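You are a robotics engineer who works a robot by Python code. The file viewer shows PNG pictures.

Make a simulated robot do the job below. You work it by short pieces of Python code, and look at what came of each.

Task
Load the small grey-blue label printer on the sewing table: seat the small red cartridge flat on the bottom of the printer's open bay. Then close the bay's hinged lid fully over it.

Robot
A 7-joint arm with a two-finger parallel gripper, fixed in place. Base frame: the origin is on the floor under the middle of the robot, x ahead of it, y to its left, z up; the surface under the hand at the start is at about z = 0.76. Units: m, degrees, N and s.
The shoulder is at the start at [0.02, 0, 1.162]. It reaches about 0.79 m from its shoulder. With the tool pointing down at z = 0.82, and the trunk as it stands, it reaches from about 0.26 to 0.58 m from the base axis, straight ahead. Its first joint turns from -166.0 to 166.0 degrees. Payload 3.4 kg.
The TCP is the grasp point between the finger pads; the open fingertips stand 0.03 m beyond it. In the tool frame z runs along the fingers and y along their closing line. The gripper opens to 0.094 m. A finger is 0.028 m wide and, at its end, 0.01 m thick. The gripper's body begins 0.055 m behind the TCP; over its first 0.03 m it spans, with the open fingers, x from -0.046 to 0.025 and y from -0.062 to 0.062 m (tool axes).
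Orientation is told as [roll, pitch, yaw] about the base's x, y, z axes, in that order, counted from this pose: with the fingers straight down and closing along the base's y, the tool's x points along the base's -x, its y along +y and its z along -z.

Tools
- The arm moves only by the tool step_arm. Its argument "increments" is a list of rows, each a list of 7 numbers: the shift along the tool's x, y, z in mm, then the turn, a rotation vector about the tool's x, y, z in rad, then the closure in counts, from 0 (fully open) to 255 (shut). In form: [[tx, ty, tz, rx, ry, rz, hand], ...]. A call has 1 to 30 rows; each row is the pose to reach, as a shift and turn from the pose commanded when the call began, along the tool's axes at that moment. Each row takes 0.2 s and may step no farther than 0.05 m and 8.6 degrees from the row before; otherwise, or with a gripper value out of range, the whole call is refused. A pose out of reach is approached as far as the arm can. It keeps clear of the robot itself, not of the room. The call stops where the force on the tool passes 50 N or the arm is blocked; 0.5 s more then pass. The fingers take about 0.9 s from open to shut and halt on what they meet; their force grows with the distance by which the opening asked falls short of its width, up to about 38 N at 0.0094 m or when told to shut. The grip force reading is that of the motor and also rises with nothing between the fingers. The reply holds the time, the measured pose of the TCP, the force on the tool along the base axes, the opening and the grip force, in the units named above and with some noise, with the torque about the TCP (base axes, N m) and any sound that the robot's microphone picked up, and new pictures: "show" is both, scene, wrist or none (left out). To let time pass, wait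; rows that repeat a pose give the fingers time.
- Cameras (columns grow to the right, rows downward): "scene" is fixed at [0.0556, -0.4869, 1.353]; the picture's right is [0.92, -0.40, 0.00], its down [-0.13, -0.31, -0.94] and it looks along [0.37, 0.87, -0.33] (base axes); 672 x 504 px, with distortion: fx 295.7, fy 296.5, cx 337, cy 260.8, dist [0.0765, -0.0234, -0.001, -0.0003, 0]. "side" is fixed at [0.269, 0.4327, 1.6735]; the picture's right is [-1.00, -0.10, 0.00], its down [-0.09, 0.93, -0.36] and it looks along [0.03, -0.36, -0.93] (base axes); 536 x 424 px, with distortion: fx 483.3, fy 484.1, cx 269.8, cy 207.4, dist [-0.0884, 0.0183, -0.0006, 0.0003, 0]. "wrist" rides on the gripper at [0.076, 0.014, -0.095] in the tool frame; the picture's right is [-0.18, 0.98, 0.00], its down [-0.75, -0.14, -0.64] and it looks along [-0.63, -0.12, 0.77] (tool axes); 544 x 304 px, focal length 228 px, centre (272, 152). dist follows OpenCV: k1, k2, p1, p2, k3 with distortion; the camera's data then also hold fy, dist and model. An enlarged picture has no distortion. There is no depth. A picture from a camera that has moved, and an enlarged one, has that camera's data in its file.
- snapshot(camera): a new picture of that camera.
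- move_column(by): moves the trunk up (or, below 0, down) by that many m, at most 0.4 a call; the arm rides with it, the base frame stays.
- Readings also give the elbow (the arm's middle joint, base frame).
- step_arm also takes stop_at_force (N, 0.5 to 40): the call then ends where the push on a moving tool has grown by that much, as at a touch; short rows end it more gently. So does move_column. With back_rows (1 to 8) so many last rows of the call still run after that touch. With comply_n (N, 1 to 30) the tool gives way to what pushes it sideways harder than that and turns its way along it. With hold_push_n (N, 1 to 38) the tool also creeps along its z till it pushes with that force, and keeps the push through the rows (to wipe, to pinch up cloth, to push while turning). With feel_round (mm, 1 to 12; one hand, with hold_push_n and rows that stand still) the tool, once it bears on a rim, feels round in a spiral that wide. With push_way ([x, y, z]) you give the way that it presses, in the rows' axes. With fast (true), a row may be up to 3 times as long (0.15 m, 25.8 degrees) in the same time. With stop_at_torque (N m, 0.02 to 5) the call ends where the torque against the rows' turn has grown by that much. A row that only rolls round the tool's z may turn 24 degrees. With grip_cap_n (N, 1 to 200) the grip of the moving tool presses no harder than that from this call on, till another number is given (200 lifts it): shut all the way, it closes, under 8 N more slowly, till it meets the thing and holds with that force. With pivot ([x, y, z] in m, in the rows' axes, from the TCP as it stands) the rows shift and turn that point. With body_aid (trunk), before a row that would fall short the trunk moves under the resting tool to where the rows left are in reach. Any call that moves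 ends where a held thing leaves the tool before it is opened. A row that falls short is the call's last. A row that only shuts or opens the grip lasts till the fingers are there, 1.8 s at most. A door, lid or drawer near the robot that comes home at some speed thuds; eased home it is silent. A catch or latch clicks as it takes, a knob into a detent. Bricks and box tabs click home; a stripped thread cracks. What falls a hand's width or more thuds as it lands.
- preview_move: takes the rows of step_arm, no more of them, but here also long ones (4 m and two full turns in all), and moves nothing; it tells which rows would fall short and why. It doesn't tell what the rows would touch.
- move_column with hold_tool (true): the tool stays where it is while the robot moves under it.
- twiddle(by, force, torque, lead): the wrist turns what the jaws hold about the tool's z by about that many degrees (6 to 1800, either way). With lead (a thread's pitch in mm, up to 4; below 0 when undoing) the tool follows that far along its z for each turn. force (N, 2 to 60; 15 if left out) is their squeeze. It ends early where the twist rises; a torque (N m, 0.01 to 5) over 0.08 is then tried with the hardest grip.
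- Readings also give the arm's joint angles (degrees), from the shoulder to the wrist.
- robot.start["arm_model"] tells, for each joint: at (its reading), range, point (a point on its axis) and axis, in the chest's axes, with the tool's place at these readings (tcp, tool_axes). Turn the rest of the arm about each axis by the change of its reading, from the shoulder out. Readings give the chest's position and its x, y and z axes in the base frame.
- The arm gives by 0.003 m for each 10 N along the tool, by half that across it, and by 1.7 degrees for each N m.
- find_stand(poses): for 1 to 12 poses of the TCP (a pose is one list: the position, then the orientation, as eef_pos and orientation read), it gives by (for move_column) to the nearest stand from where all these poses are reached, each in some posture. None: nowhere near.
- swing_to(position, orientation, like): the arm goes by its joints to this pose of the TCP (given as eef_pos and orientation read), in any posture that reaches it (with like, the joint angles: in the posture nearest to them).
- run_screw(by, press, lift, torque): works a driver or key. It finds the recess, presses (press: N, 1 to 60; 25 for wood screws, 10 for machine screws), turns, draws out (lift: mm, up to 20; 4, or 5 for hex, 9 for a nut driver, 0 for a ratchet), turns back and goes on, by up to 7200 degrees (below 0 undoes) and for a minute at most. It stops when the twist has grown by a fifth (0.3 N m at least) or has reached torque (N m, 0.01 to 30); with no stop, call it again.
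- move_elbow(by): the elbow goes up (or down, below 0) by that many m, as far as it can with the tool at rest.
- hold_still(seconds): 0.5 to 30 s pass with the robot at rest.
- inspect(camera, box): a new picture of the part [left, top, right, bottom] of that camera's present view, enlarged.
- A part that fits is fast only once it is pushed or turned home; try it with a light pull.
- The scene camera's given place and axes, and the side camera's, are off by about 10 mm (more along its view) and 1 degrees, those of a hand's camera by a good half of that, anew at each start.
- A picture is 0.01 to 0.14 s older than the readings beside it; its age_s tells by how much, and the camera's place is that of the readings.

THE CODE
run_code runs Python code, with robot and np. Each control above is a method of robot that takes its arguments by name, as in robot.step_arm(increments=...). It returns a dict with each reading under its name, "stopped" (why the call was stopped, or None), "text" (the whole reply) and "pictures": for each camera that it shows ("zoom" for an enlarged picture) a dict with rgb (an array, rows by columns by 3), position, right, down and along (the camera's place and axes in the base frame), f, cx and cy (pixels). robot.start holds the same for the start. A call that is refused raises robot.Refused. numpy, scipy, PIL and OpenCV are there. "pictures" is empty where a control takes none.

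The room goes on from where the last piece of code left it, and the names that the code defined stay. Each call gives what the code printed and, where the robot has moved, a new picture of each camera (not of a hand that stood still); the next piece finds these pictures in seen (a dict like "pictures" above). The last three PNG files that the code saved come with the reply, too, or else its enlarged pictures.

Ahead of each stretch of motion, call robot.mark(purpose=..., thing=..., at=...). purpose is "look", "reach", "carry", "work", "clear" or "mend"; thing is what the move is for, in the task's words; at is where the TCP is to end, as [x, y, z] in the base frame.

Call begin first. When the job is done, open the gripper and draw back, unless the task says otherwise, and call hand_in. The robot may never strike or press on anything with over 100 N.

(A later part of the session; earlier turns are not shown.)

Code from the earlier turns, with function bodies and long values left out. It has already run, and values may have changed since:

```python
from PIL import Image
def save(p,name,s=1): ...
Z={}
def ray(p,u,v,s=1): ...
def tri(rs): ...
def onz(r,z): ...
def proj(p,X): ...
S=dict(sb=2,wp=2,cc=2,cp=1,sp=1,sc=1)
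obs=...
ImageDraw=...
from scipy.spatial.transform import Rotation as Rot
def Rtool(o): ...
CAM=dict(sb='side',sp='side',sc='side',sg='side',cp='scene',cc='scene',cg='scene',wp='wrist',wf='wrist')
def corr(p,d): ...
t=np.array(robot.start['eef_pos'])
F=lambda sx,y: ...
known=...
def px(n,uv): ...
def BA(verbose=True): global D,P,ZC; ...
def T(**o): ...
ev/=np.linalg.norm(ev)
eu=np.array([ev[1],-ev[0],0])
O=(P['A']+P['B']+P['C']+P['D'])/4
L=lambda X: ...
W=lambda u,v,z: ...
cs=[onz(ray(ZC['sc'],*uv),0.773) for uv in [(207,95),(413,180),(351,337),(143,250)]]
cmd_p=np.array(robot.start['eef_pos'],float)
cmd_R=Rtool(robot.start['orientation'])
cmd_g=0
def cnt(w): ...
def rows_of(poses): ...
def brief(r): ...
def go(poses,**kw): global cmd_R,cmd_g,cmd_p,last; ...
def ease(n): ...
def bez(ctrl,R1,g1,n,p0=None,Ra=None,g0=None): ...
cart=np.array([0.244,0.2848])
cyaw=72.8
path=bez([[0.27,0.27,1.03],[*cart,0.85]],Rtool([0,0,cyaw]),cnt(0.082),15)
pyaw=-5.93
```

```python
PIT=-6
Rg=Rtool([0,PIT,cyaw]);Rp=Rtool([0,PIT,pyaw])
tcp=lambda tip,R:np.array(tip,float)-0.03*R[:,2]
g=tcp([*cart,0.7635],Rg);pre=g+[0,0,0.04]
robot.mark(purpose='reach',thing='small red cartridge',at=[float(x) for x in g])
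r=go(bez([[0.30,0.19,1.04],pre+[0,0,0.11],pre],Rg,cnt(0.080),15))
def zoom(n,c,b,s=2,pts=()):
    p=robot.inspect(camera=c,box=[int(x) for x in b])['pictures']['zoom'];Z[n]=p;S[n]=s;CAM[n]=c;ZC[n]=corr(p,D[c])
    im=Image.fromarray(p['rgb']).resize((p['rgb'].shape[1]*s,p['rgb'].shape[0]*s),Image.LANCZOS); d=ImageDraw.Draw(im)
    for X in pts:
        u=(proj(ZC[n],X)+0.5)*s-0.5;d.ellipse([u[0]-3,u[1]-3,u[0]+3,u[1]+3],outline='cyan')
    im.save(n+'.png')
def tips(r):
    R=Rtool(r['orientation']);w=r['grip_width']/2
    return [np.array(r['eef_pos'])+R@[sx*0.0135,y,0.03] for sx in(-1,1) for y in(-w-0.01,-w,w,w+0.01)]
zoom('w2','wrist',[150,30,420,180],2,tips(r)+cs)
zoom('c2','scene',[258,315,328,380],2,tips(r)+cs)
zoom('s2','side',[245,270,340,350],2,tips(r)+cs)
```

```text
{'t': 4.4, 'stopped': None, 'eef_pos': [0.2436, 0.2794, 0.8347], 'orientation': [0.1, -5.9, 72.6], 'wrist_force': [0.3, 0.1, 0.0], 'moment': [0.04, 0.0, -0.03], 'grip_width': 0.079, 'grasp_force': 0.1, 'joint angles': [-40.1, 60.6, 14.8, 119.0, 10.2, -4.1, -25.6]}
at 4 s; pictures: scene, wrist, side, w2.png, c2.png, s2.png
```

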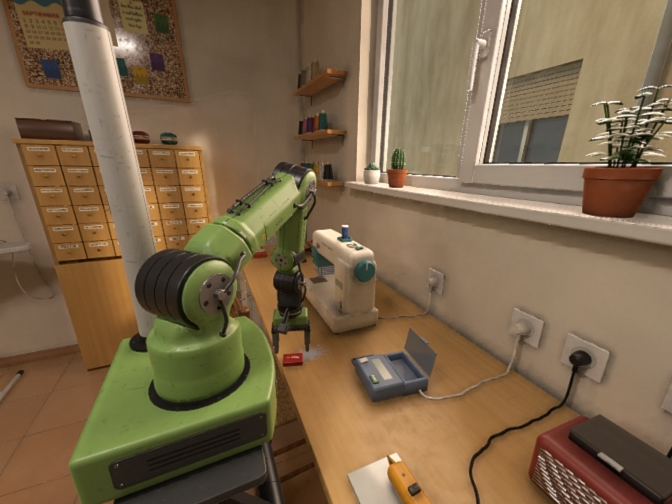

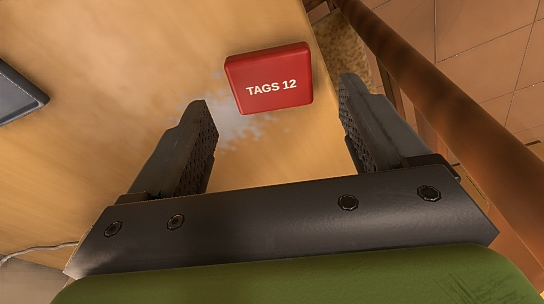

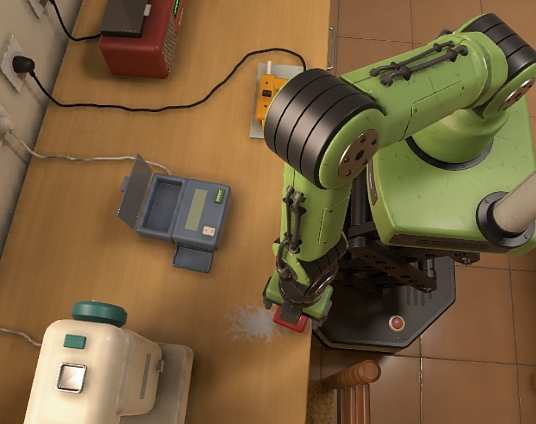

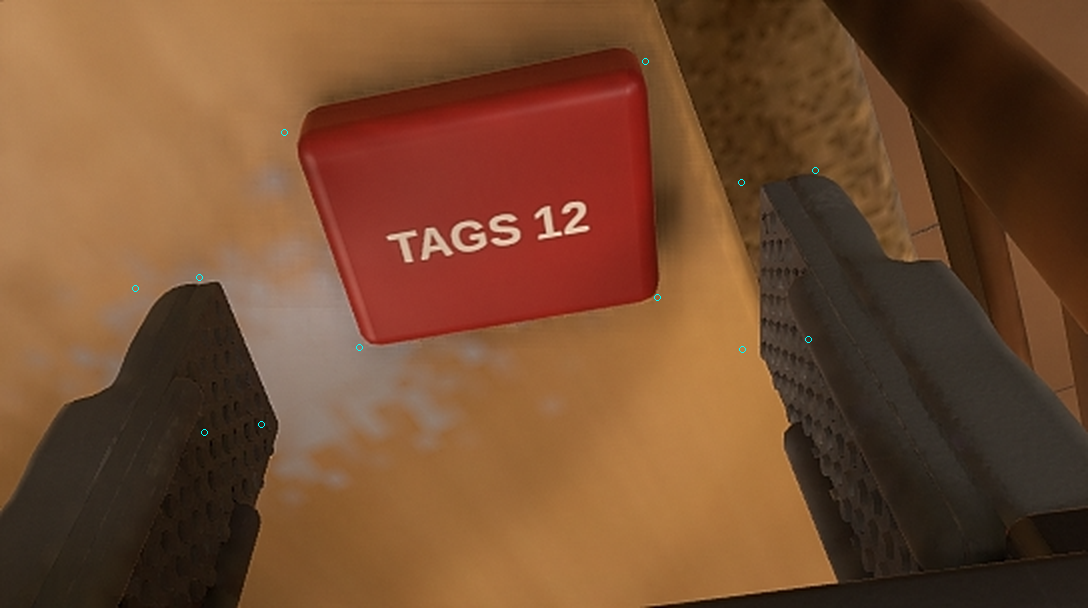

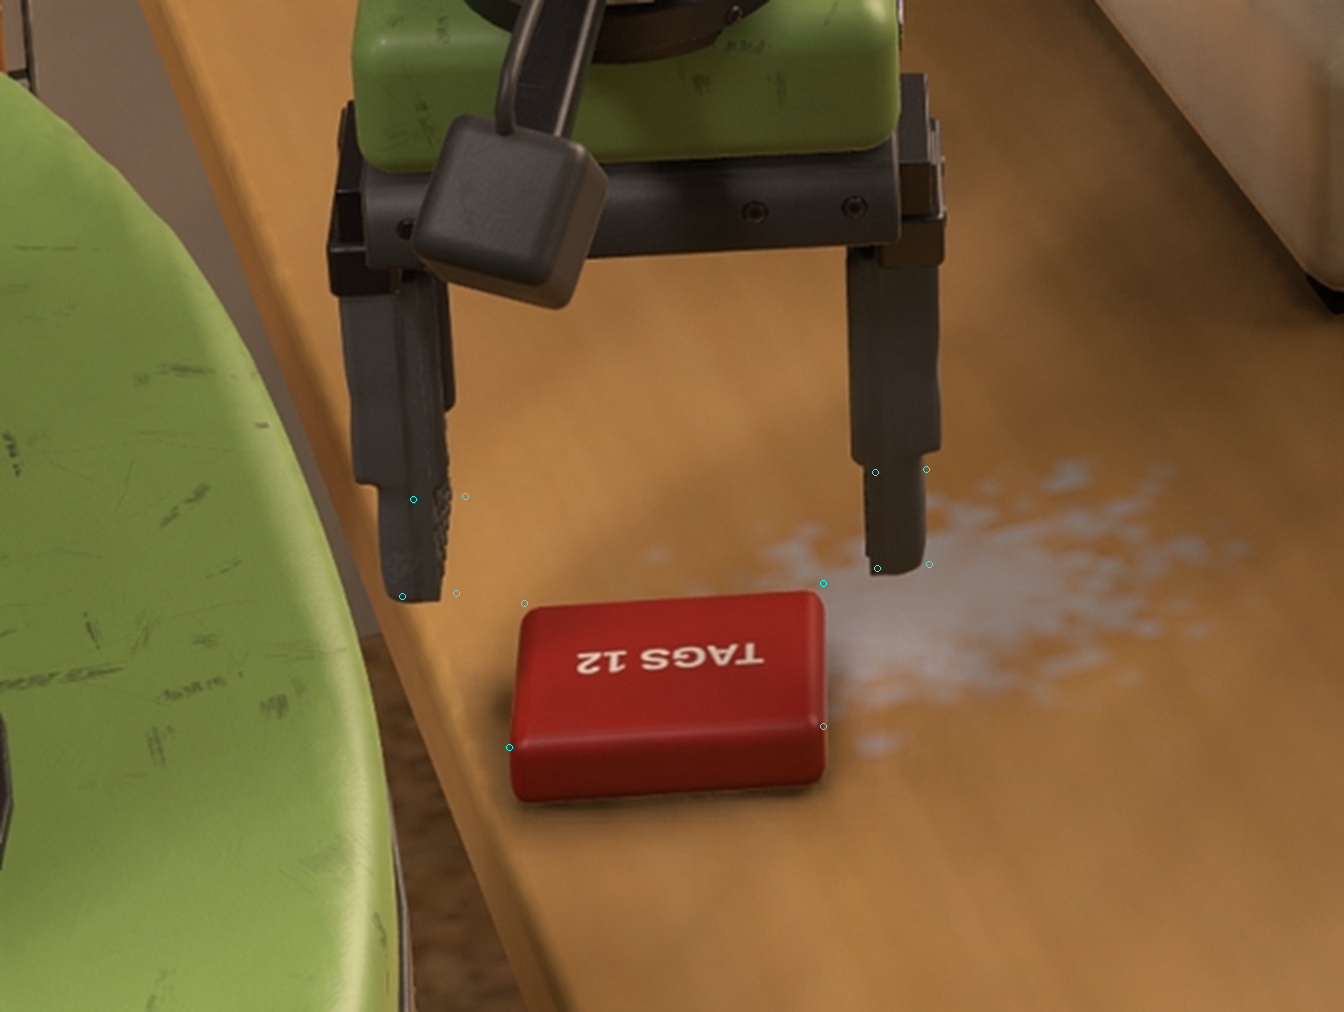

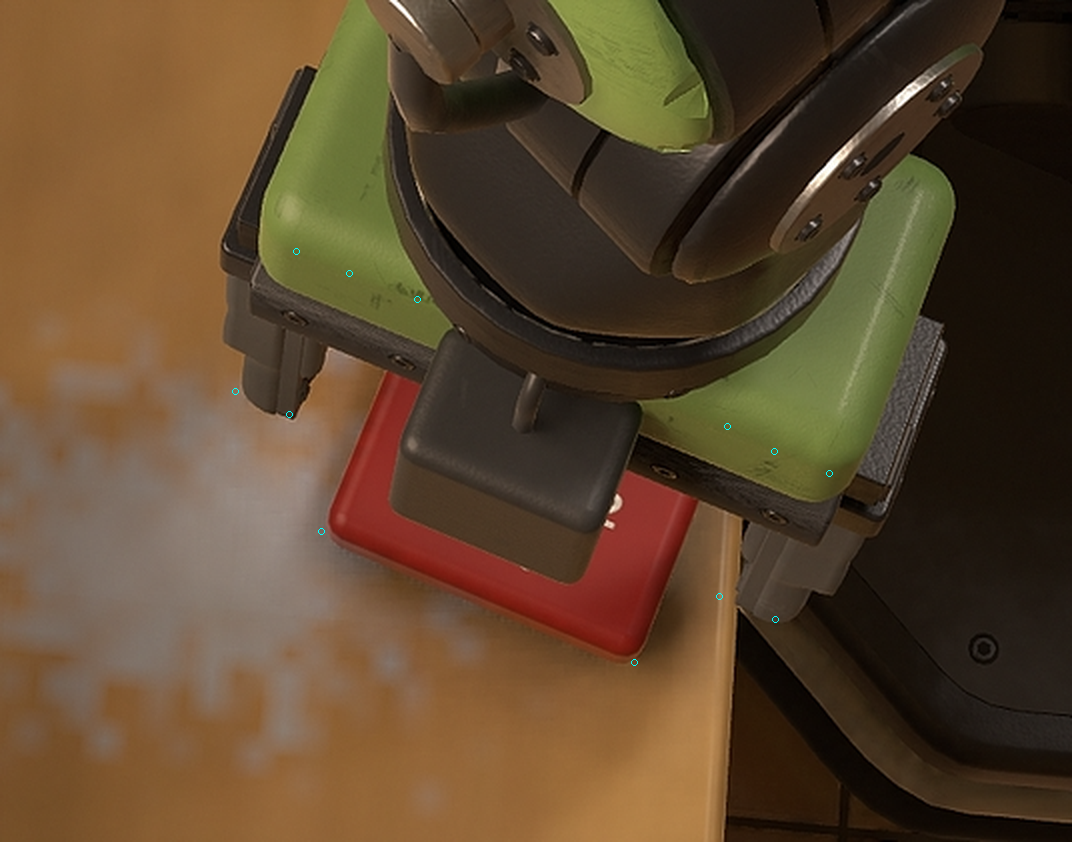

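```python
obs['T']['w2']=(402,235);obs['2']['w2']=(589,230)
tp=tips(last)
print(tp)
# front (tool +x) inner corners in scene, back inner corners in side
known+= [('c2',(870,575),tp[5]),('c2',(441,601),tp[6]),('s2',(291,419),tp[1]),('s2',(738,605),tp[2])]
BA()
zt=(P['T'][2]+P['2'][2])/2
cw=[onz(ray(ZC['w2'],*uv,2),zt-0.002) for uv in [(294,140),(645,68),(660,297),(367,349)]]
for i in range(4):
    d=cw[(i+1)%4]-cw[i];print(cw[i],np.linalg.norm(d),np.degrees(np.arctan2(d[1],d[0])))
print(np.mean(cw,0),cmd_p)
for i in range(3):
    q=robot.snapshot(camera='wrist');print(q.get('eef_pos'),q.get('orientation'),q['pictures']['wrist']['position'])
```

```text
[array([0.2957, 0.2804, 0.8062]), array([0.2862, 0.2834, 0.8062]), array([0.2108, 0.307 , 0.8063]), array([0.2013, 0.31  , 0.8063]), array([0.2877, 0.2548, 0.8034]), array([0.2782, 0.2577, 0.8034]), array([0.2028, 0.2813, 0.8035]), array([0.1932, 0.2843, 0.8036])]
cost 47.694473265973095 66 2.2179657463078892
{'side': array([-0.0032, -0.0018,  0.0042,  0.0081,  0.0019,  0.0043]), 'scene': array([-0.0065, -0.0003,  0.0209,  0.0106,  0.0093, -0.0015]), 'wrist': array([-0.0021,  0.0072,  0.0042, -0.0017,  0.0049,  0.0017])}
A [0.4518 0.0602 0.8048] [0.0008 0.0007 0.0011]
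B [0.4279 0.0628 0.8047] [0.0007 0.0007 0.001 ]
C [0.4371 0.1468 0.805 ] [0.0007 0.0007 0.001 ]
D [0.4608 0.1446 0.8046] [0.0007 0.0007 0.0011]
Lt- [0.5578 0.0269 0.8728] [0.0013 0.001  0.0015]
Lt+ [0.5713 0.1542 0.8723] [0.0013 0.0012 0.0017]
Lb- [0.5449 0.0284 0.8025] [0.0013 0.0011 0.0017]
Lb+ [0.5583 0.1559 0.8028] [0.0013 0.0012 0.0018]
O [0.4064 0.1478 0.8118] [0.0006 0.0006 0.001 ]
T [0.2583 0.2776 0.7766] [0.0005 0.0006 0.0009]
2 [0.229  0.2926 0.7764] [0.0004 0.0006 0.0009]
gl [ 0.3389 -0.2264  0.7689] [0.002  0.0151 0.0218]
rl [ 0.3356 -0.1566  0.7815] [0.0012 0.0043 0.0075]
nz [ 0.3354 -0.1002  0.7718] [0.0011 0.0021 0.0045]
m1 [ 0.3631 -0.0886  0.7601] [0.0011 0.0018 0.004 ]
m2 [ 0.3631 -0.284   0.7637] [0.0045 0.0295 0.0369]
[0.2648 0.2559 0.7745] 0.05754593148108023 163.26208252712573
[0.2097 0.2725 0.7745] 0.04307647516127179 72.95133695477666
[0.2224 0.3137 0.7745] 0.05768518620585655 -16.609049150781296
[0.2776 0.2972 0.7745] 0.043207193437677406 -107.23219561394964
[0.2437 0.2848 0.7745] [0.2431 0.2818 0.8333]
None None [0.2025 0.2032 0.92  ]
None None [0.2025 0.2032 0.92  ]
None None [0.2025 0.2032 0.92  ]
at 4 s; pictures: none, as the robot has not moved
```

```python
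g=tcp([0.2440,0.2862,0.7643],Rg)
robot.mark(purpose='reach',thing='small red cartridge',at=[float(x) for x in g])
path=bez([g],Rg,cnt(0.076),5)+[(g,Rg,255)]
r=go(path,grip_cap_n=22)
zoom('w3','wrist',[150,50,420,200],2,tips(r)+cw)
zoom('c3','scene',[258,315,328,380],2,tips(r)+cw)
```

```text
{'t': 7.0, 'stopped': None, 'eef_pos': [0.2404, 0.2816, 0.7957], 'orientation': [0.0, -5.9, 72.7], 'wrist_force': [-0.3, 0.1, 1.1], 'moment': [0.08, 0.03, -0.01], 'grip_width': 0.0588, 'grasp_force': 23.1, 'joint angles': [-41.0, 67.7, 14.0, 114.9, 10.3, -7.3, -26.1]}
at 7 s; pictures: scene, wrist, side, w3.png, c3.png
```

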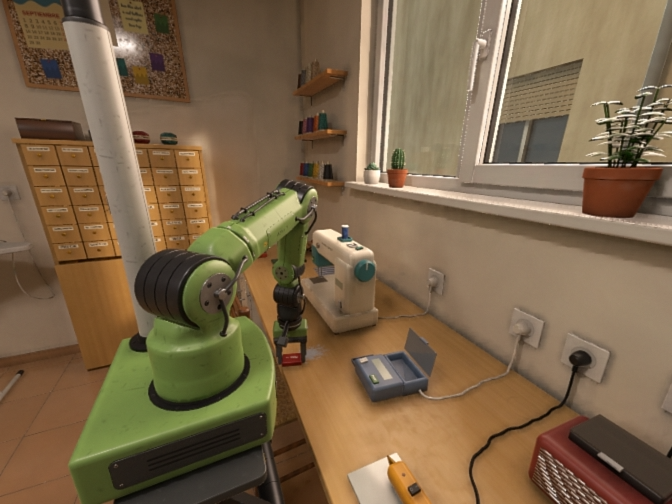

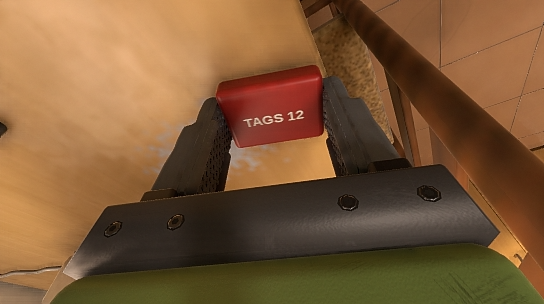

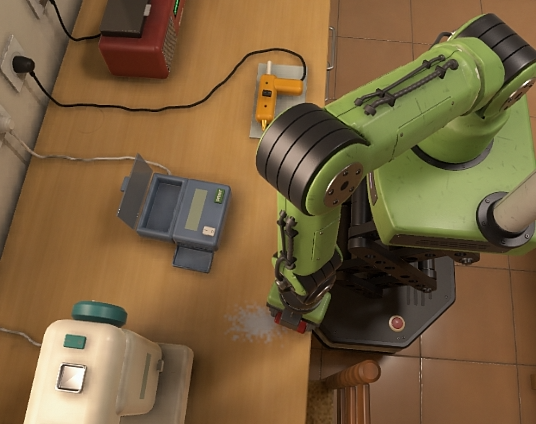

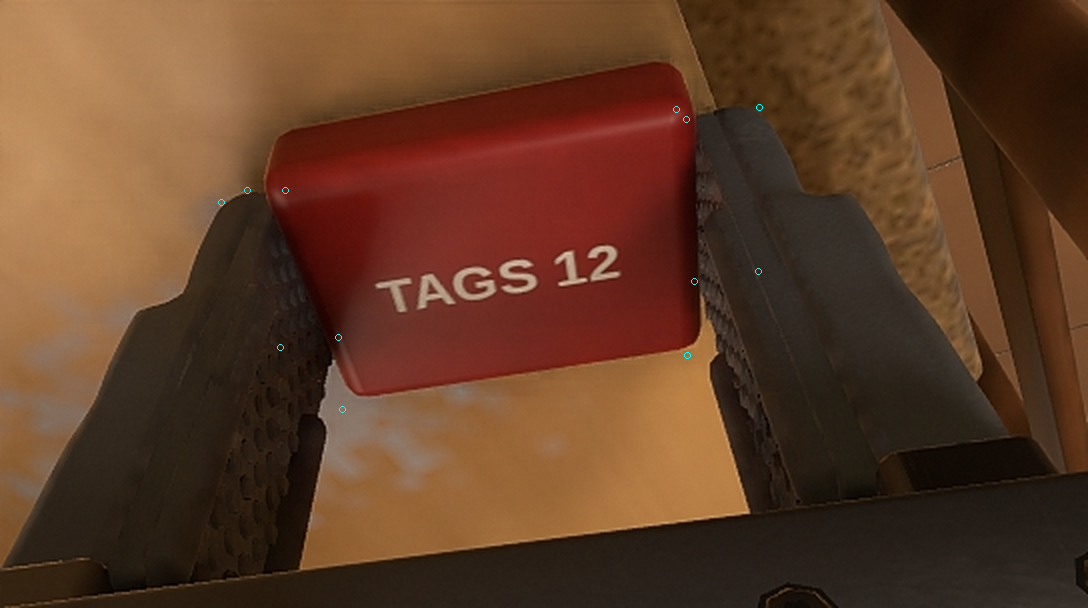

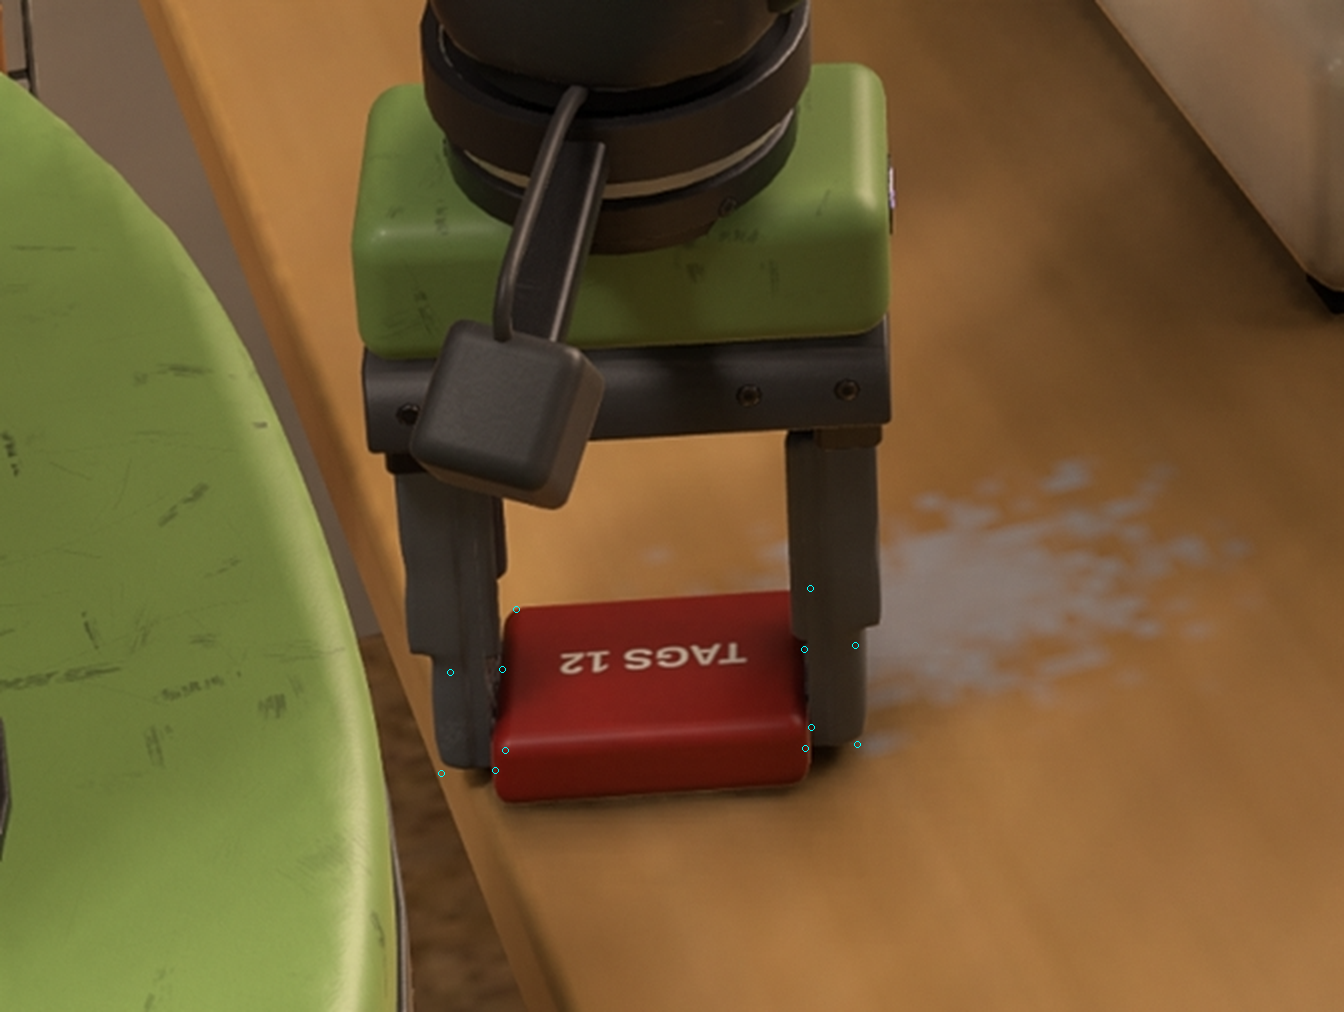

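```python
grasp_r=last;grasp_cmd=cmd_p.copy()
def frame():
    global eu,ev,O
    ev=(P['C']-P['B'])+(P['D']-P['A'])+(P['Lt+']-P['Lt-'])+(P['Lb+']-P['Lb-']);ev[2]=0;ev/=np.linalg.norm(ev)
    eu=np.array([ev[1],-ev[0],0]);O=(P['A']+P['B']+P['C']+P['D'])/4;O[2]=0
    return np.degrees(np.arctan2(eu[1],eu[0]))
pyaw=frame();print(pyaw)
Rp=Rtool([0,PIT,pyaw])
hov=tcp(W(0.069,0,0.822),Rp)
robot.mark(purpose='carry',thing='small red cartridge',at=[float(x) for x in tcp(W(0.069,0,0.780),Rp)])
path=bez([cmd_p+[0,0,0.14],hov+[-0.03,0.015,0.10],hov],Rp,255,17)
print(np.array([L(p+0.03*R[:,2]) for p,R,_ in path]))
r=go(path)
bay=[W(u,v,z) for u in(0.044,0.095) for v in(-0.0515,0.0515) for z in(0.776,0.795)]+[P[k] for k in 'ABCD']
zoom('w4','wrist',[100,0,460,200],2,tips(r)+bay)
zoom('c4','scene',[360,305,450,395],2,tips(r)+bay)
zoom('s4','side',[110,150,220,255],2,tips(r)+bay)
```

```text
-6.070828654851908
[[-0.2185  0.1603  0.7678]
 [-0.2176  0.1598  0.778 ]
 [-0.214   0.1578  0.7943]
 [-0.2052  0.1528  0.8147]
 [-0.1892  0.1438  0.8357]
 [-0.1665  0.1308  0.8545]
 [-0.1385  0.1148  0.8691]
 [-0.1072  0.097   0.8792]
 [-0.0745  0.0785  0.8845]
 [-0.042   0.0601  0.8851]
 [-0.0113  0.0429  0.8811]
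 [ 0.0159  0.0278  0.873 ]
 [ 0.0382  0.0156  0.8613]
 [ 0.0542  0.0072  0.8475]
 [ 0.0636  0.0024  0.8344]
 [ 0.0679  0.0005  0.8253]
 [ 0.069   0.      0.822 ]]
{'t': 10.8, 'stopped': None, 'eef_pos': [0.5103, 0.0943, 0.8527], 'orientation': [-0.1, -6.1, -6.2], 'wrist_force': [0.0, -0.5, -0.5], 'moment': [0.02, 0.02, 0.02], 'grip_width': 0.0588, 'grasp_force': 22.6, 'joint angles': [-9.0, 66.9, 6.7, 80.8, 9.0, 26.2, 13.1]}
at 11 s; pictures: scene, wrist, side, w4.png, c4.png, s4.png
```

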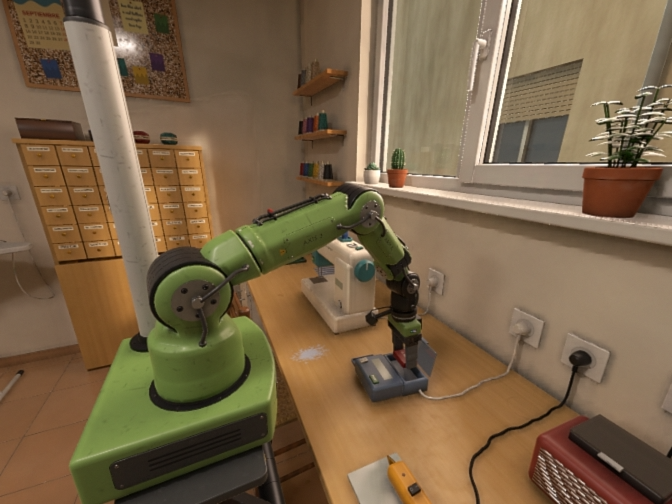

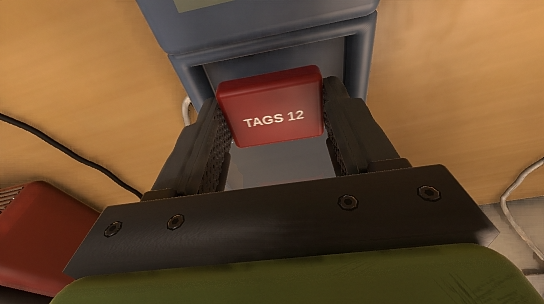

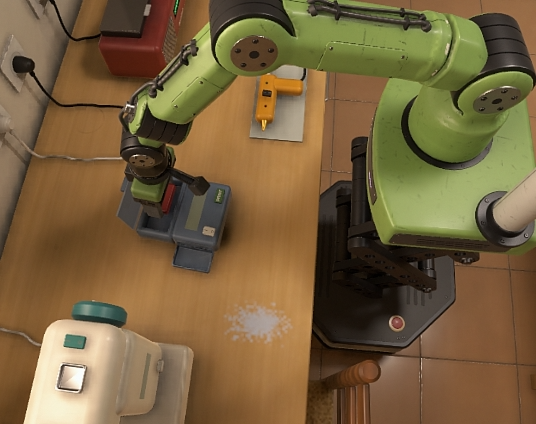

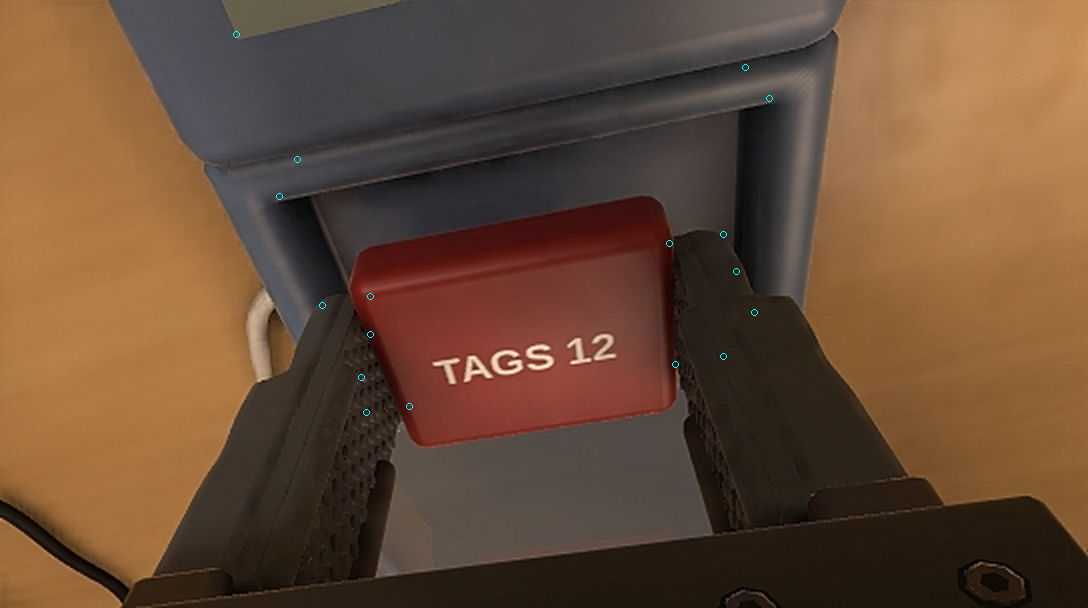

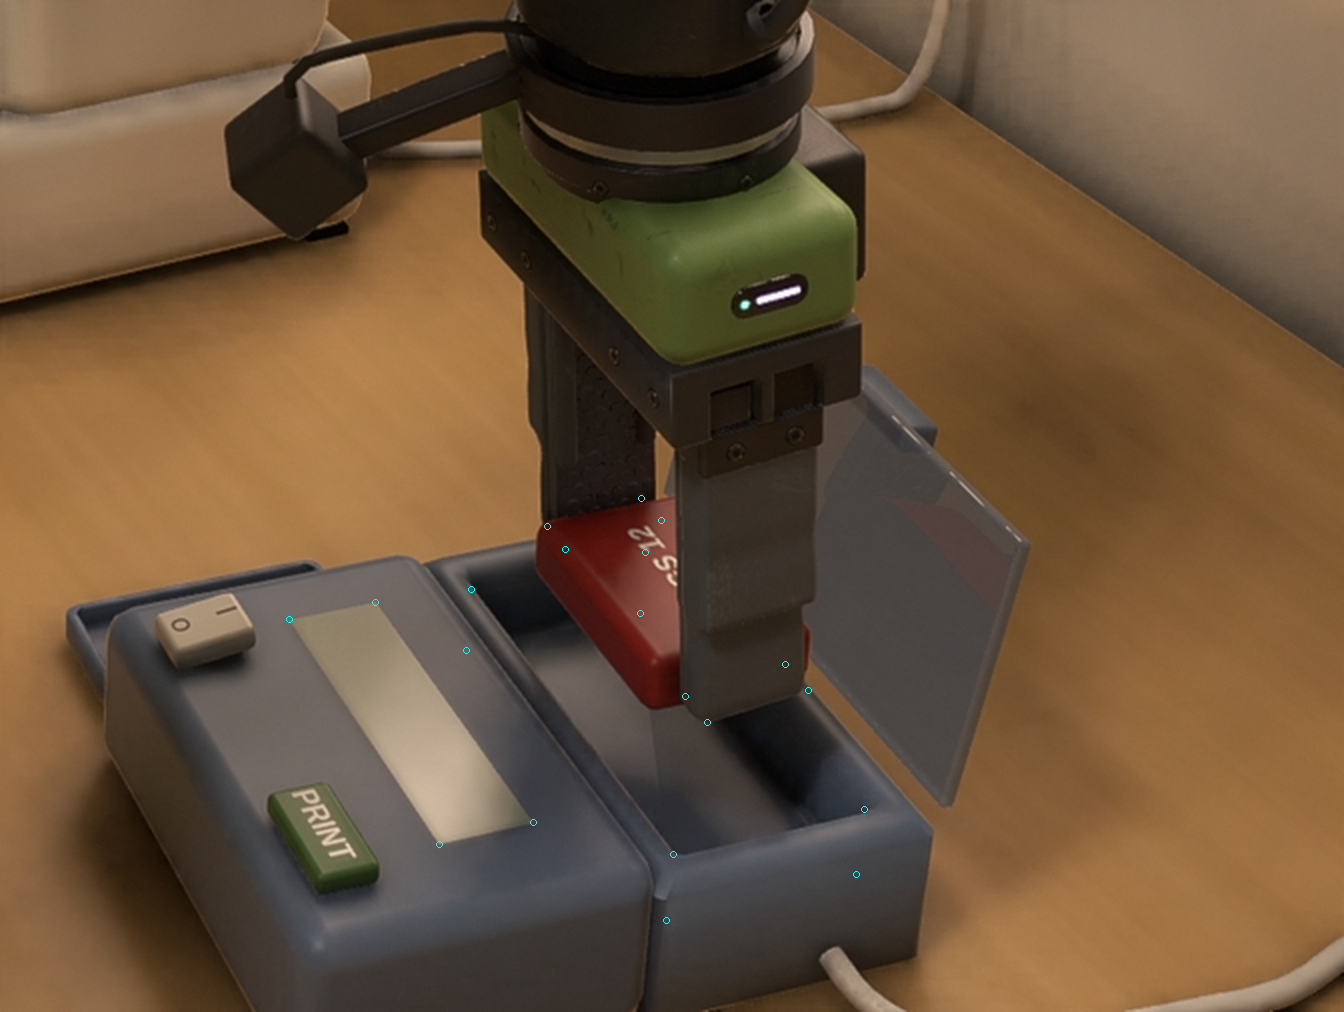

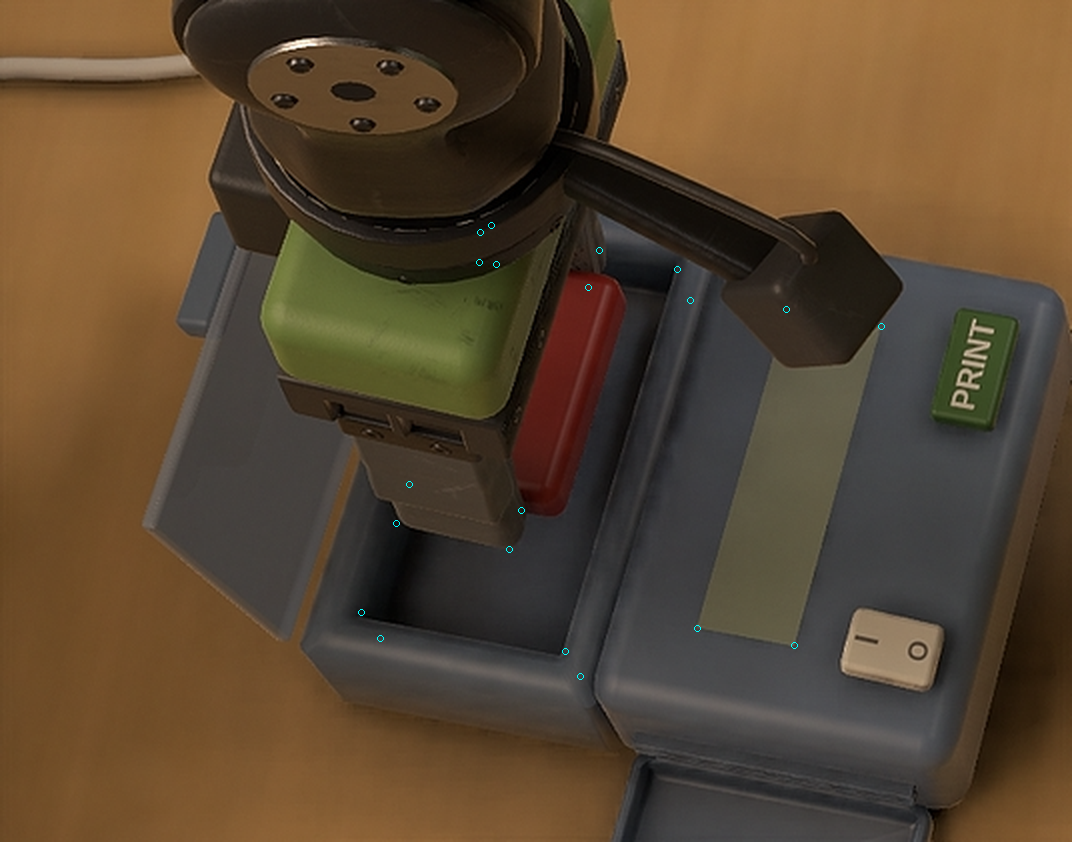

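```python
print('tcp meas',L(np.array(last['eef_pos'])),'cmd',L(cmd_p))
x,e=T(w4=(615,357),c4=(645,527));print('2 text',L(x),e)
zt=0.7765+(cmd_p[2]-grasp_cmd[2]);print(zt)
c4=[L(onz(ray(ZC['w4'],*uv,2),zt-0.002)) for uv in [(346,283),(672,228),(677,408),(416,449)]]
print(np.array(c4),np.mean(c4,0))
for uv in [(628,294),(570,492)]: print('side front edge',L(onz(ray(ZC['s4'],*uv,2),zt-0.014)))
for uv in [(808,655),(650,708),(537,575)]: print('scene',L(onz(ray(ZC['c4'],*uv,2),zt-0.014)))
print('bay front edge, wrist',L(onz(ray(ZC['w4'],279,201,2),0.795)),L(onz(ray(ZC['w4'],768,103,2),0.795)))
print('bay front edge, side',L(onz(ray(ZC['sb'],765,285,2),0.795)),L(onz(ray(ZC['sb'],648,688,2),0.795)))
for z in(0.774,0.776,0.778):print('bay back floor',L(onz(ray(ZC['sb'],581,281,2),z)),L(onz(ray(ZC['sb'],464,652,2),z)),L(onz(ray(ZC['cp'],376,222),z)),'ends',L(onz(ray(ZC['w4'],312,197,2),z)),L(onz(ray(ZC['w4'],738,112,2),z)))
```

```text
tcp meas [ 0.0665 -0.0023  0.8527] cmd [0.0659 0.     0.8518]
2 text [0.0705 0.014  0.8342] [0.2, 0.2]
0.8341999999999999
[[ 0.0463 -0.0313  0.8322]
 [ 0.0471  0.0259  0.8322]
 [ 0.0885  0.0258  0.8322]
 [ 0.0889 -0.0314  0.8322]] [ 0.0677 -0.0027  0.8322]
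side front edge [ 0.0468 -0.0325  0.8202]
side front edge [0.0466 0.02   0.8202]
scene [ 0.0932 -0.0259  0.8202]
scene [ 0.047  -0.0316  0.8202]
scene [0.0454 0.0215 0.8202]
bay front edge, wrist [ 0.045 -0.052  0.795] [0.0448 0.0514 0.795 ]
bay front edge, side [ 0.0446 -0.0508  0.795 ] [0.0444 0.0524 0.795 ]
bay back floor [ 0.0949 -0.0516  0.774 ] [0.0953 0.0461 0.774 ] [0.0965 0.0546 0.774 ] ends [ 0.0541 -0.0524  0.774 ] [0.054  0.0508 0.774 ]
bay back floor [ 0.0943 -0.0508  0.776 ] [0.0946 0.0467 0.776 ] [0.095  0.0523 0.776 ] ends [ 0.0532 -0.0517  0.776 ] [0.0532 0.0503 0.776 ]
bay back floor [ 0.0936 -0.05    0.778 ] [0.0939 0.0473 0.778 ] [0.0936 0.05   0.778 ] ends [ 0.0524 -0.051   0.778 ] [0.0523 0.0498 0.778 ]
at 11 s; pictures: none, as the robot has not moved
```

```python
p0=cmd_p.copy();sh=eu*0.0015+ev*0.0025
path=[(p0+sh*a+[0,0,-d/1000],Rp,255) for a,d in[(.4,4),(.8,9),(1,14),(1,19),(1,24),(1,29),(1,33.5),(1,37),(1,39.5),(1,41.5),(1,43),(1,44.5),(1,46),(1,47.5)]]
robot.mark(purpose='carry',thing='small red cartridge',at=[float(x) for x in p0+sh+[0,0,-0.043]])
r=go(path,stop_at_force=4)
print(L(np.array(r['eef_pos'])),r['text'])
zoom('w5','wrist',[100,0,460,200],2)
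zoom('c5','scene',[360,315,450,405],2)
zoom('s5','side',[110,150,220,255],2)
```

```text
{'t': 13.7, 'stopped': "stopped in row 12: the force on the tool changed by as much as was asked; the commanded pose now lies on the row's line, as far along as the tool got", 'eef_pos': [0.5117, 0.0993, 0.8125], 'orientation': [0.0, -6.1, -6.2], 'wrist_force': [0.6, -0.2, 1.7], 'moment': [0.06, -0.05, 0.02], 'grip_width': 0.0588, 'grasp_force': 22.4, 'joint angles': [-9.7, 73.4, 6.5, 76.0, 8.8, 24.5, 13.3]}
[0.0674 0.0028 0.8125] t: 13.7
eef_pos: [0.5117, 0.0993, 0.8125]
orientation: [0.0, -6.1, -6.2]
wrist_force: [0.6, -0.2, 1.7]
moment: [0.06, -0.05, 0.02]
grip_width: 0.0588
grasp_force: 22.4
joint angles: [-9.7, 73.4, 6.5, 76.0, 8.8, 24.5, 13.3]
elbow: [0.3314, 0.0556, 1.2193]
joints allow a turn about the tool's z of: [210.0, -250.0]
trunk travel left (down, up): [-0.282, 0.103]
chest position: [0.0026, 0.0011, 1.1618]
chest axes: [[1.0, 0.0, -0.0019], [0.0, 1.0, -0.0011], [0.0019, 0.0011, 1.0]]
stopped in row 12: the force on the tool changed by as much as was asked; the commanded pose now lies on the row's line, as far along as the tool got
at 14 s; pictures: scene, wrist, side, w5.png, c5.png, s5.png
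```

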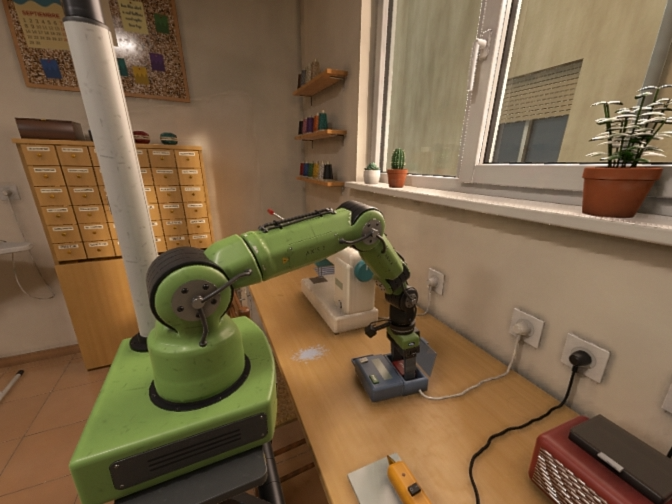

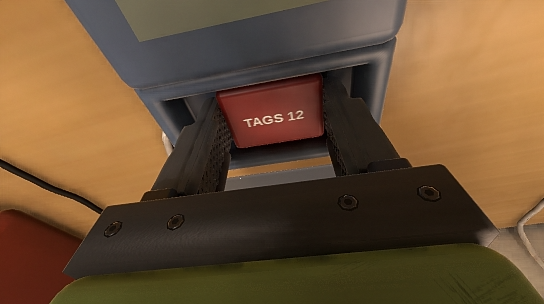

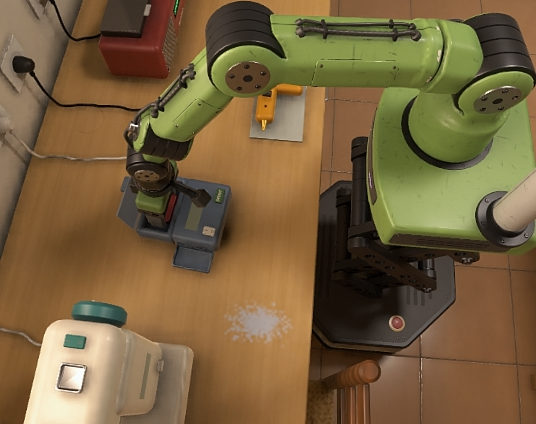

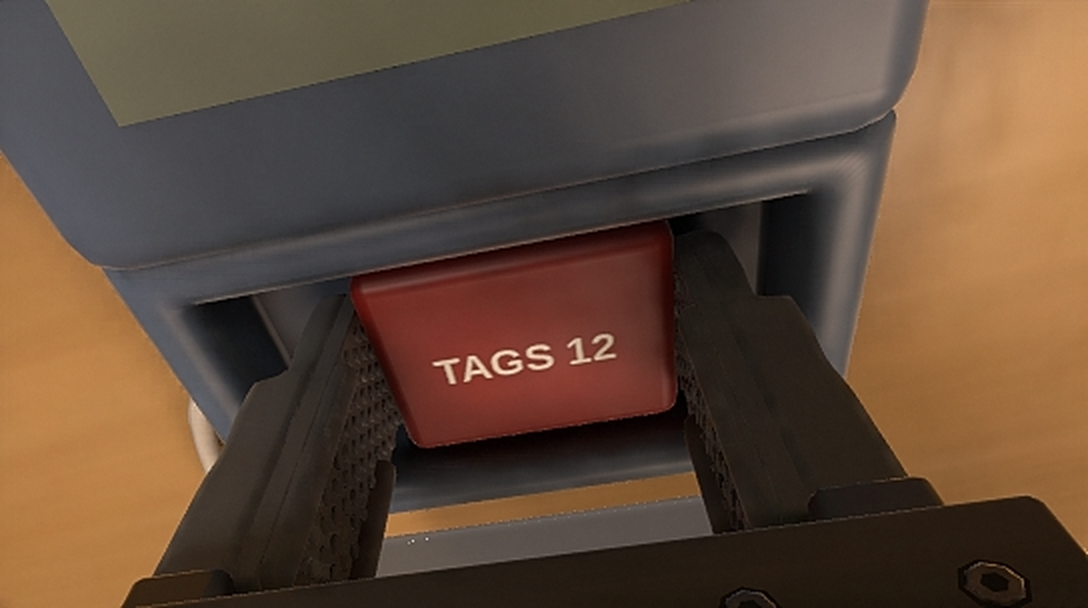

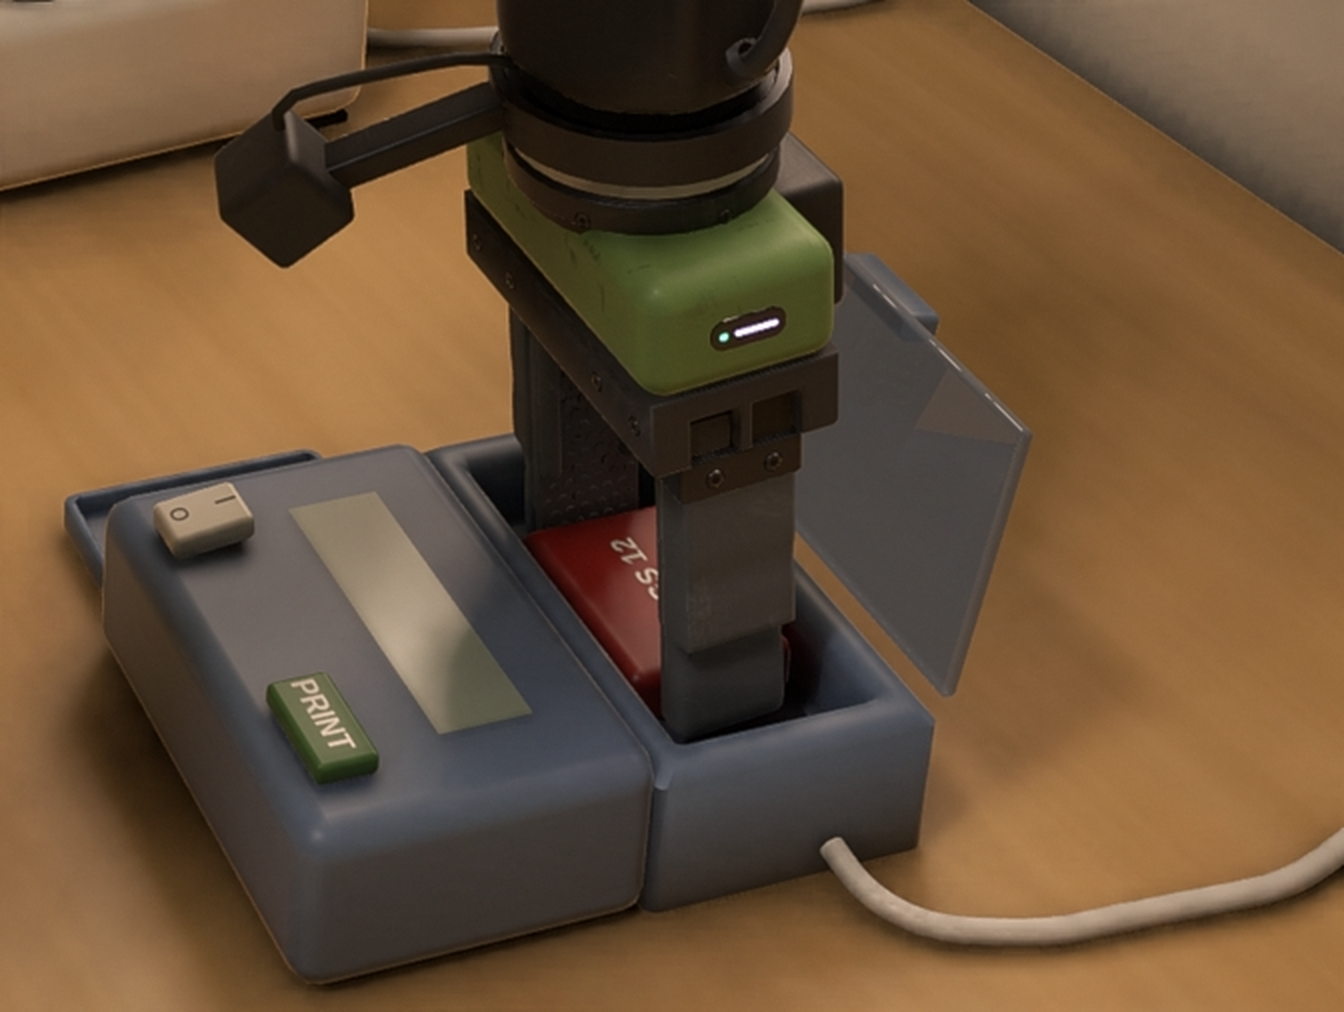

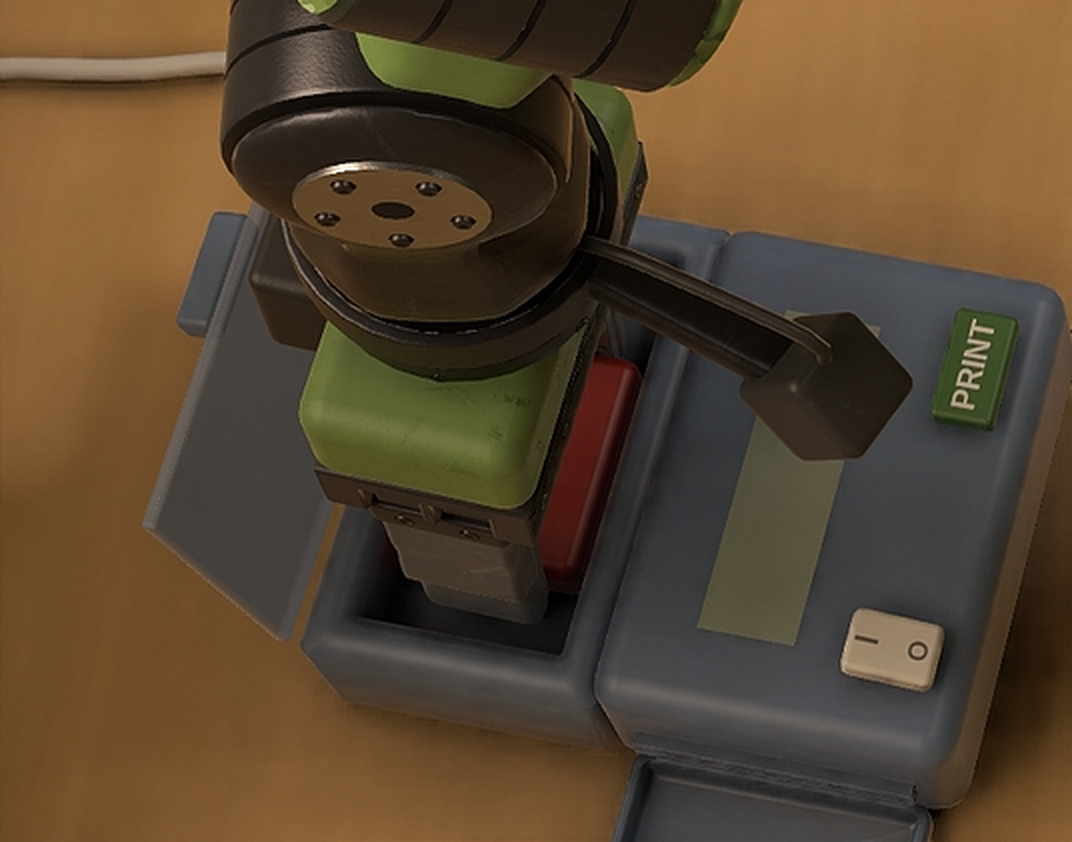

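```python
cmd_p=p0+sh+[0,0,-0.0403];cmd_R=Rp
go_=cnt(0.070)
Rl=Rtool([0,-10,pyaw])
ctcp=lambda u,z,R:W(u,0.001,z)-R@np.array([0.014,0,0.03])
print(L(cmd_p+Rp@np.array([0.014,0,0.03])))
up=ctcp(0.070,0.880,Rl)
robot.mark(purpose='clear',thing='small red cartridge',at=[float(x) for x in up])
path=[(cmd_p.copy(),Rp,go_)]+bez([cmd_p+[0,0,0.04],cmd_p+[0,0,0.075],up],Rl,go_,8,g0=go_)
print(np.array([L(p+R@np.array([-0.014,0,0.03])) for p,R,_ in path]))
r=go(path)
zoom('w6','wrist',[130,0,400,150],2)
zoom('c6','scene',[360,315,450,405],2,tips(r))
zoom('s6','side',[110,150,220,255],2,tips(r))
```

```text
[0.0566 0.0025 0.7802]
[[0.0844 0.0025 0.7832]
 [0.0845 0.0025 0.7871]
 [0.0847 0.0025 0.7982]
 [0.0853 0.0025 0.8149]
 [0.0864 0.0024 0.8346]
 [0.0888 0.0021 0.8542]
 [0.0924 0.0017 0.8706]
 [0.096  0.0012 0.8812]
 [0.0976 0.001  0.8849]]
{'t': 16.3, 'stopped': None, 'eef_pos': [0.5217, 0.0939, 0.9129], 'orientation': [-0.3, -9.6, -6.1], 'wrist_force': [0.2, -0.5, 0.0], 'moment': [-0.03, 0.01, 0.0], 'grip_width': 0.0697, 'grasp_force': 0.0, 'joint angles': [-9.4, 58.8, 6.5, 84.0, 9.9, 27.7, 13.1]}
at 16 s; pictures: scene, wrist, side, w6.png, c6.png, s6.png
```

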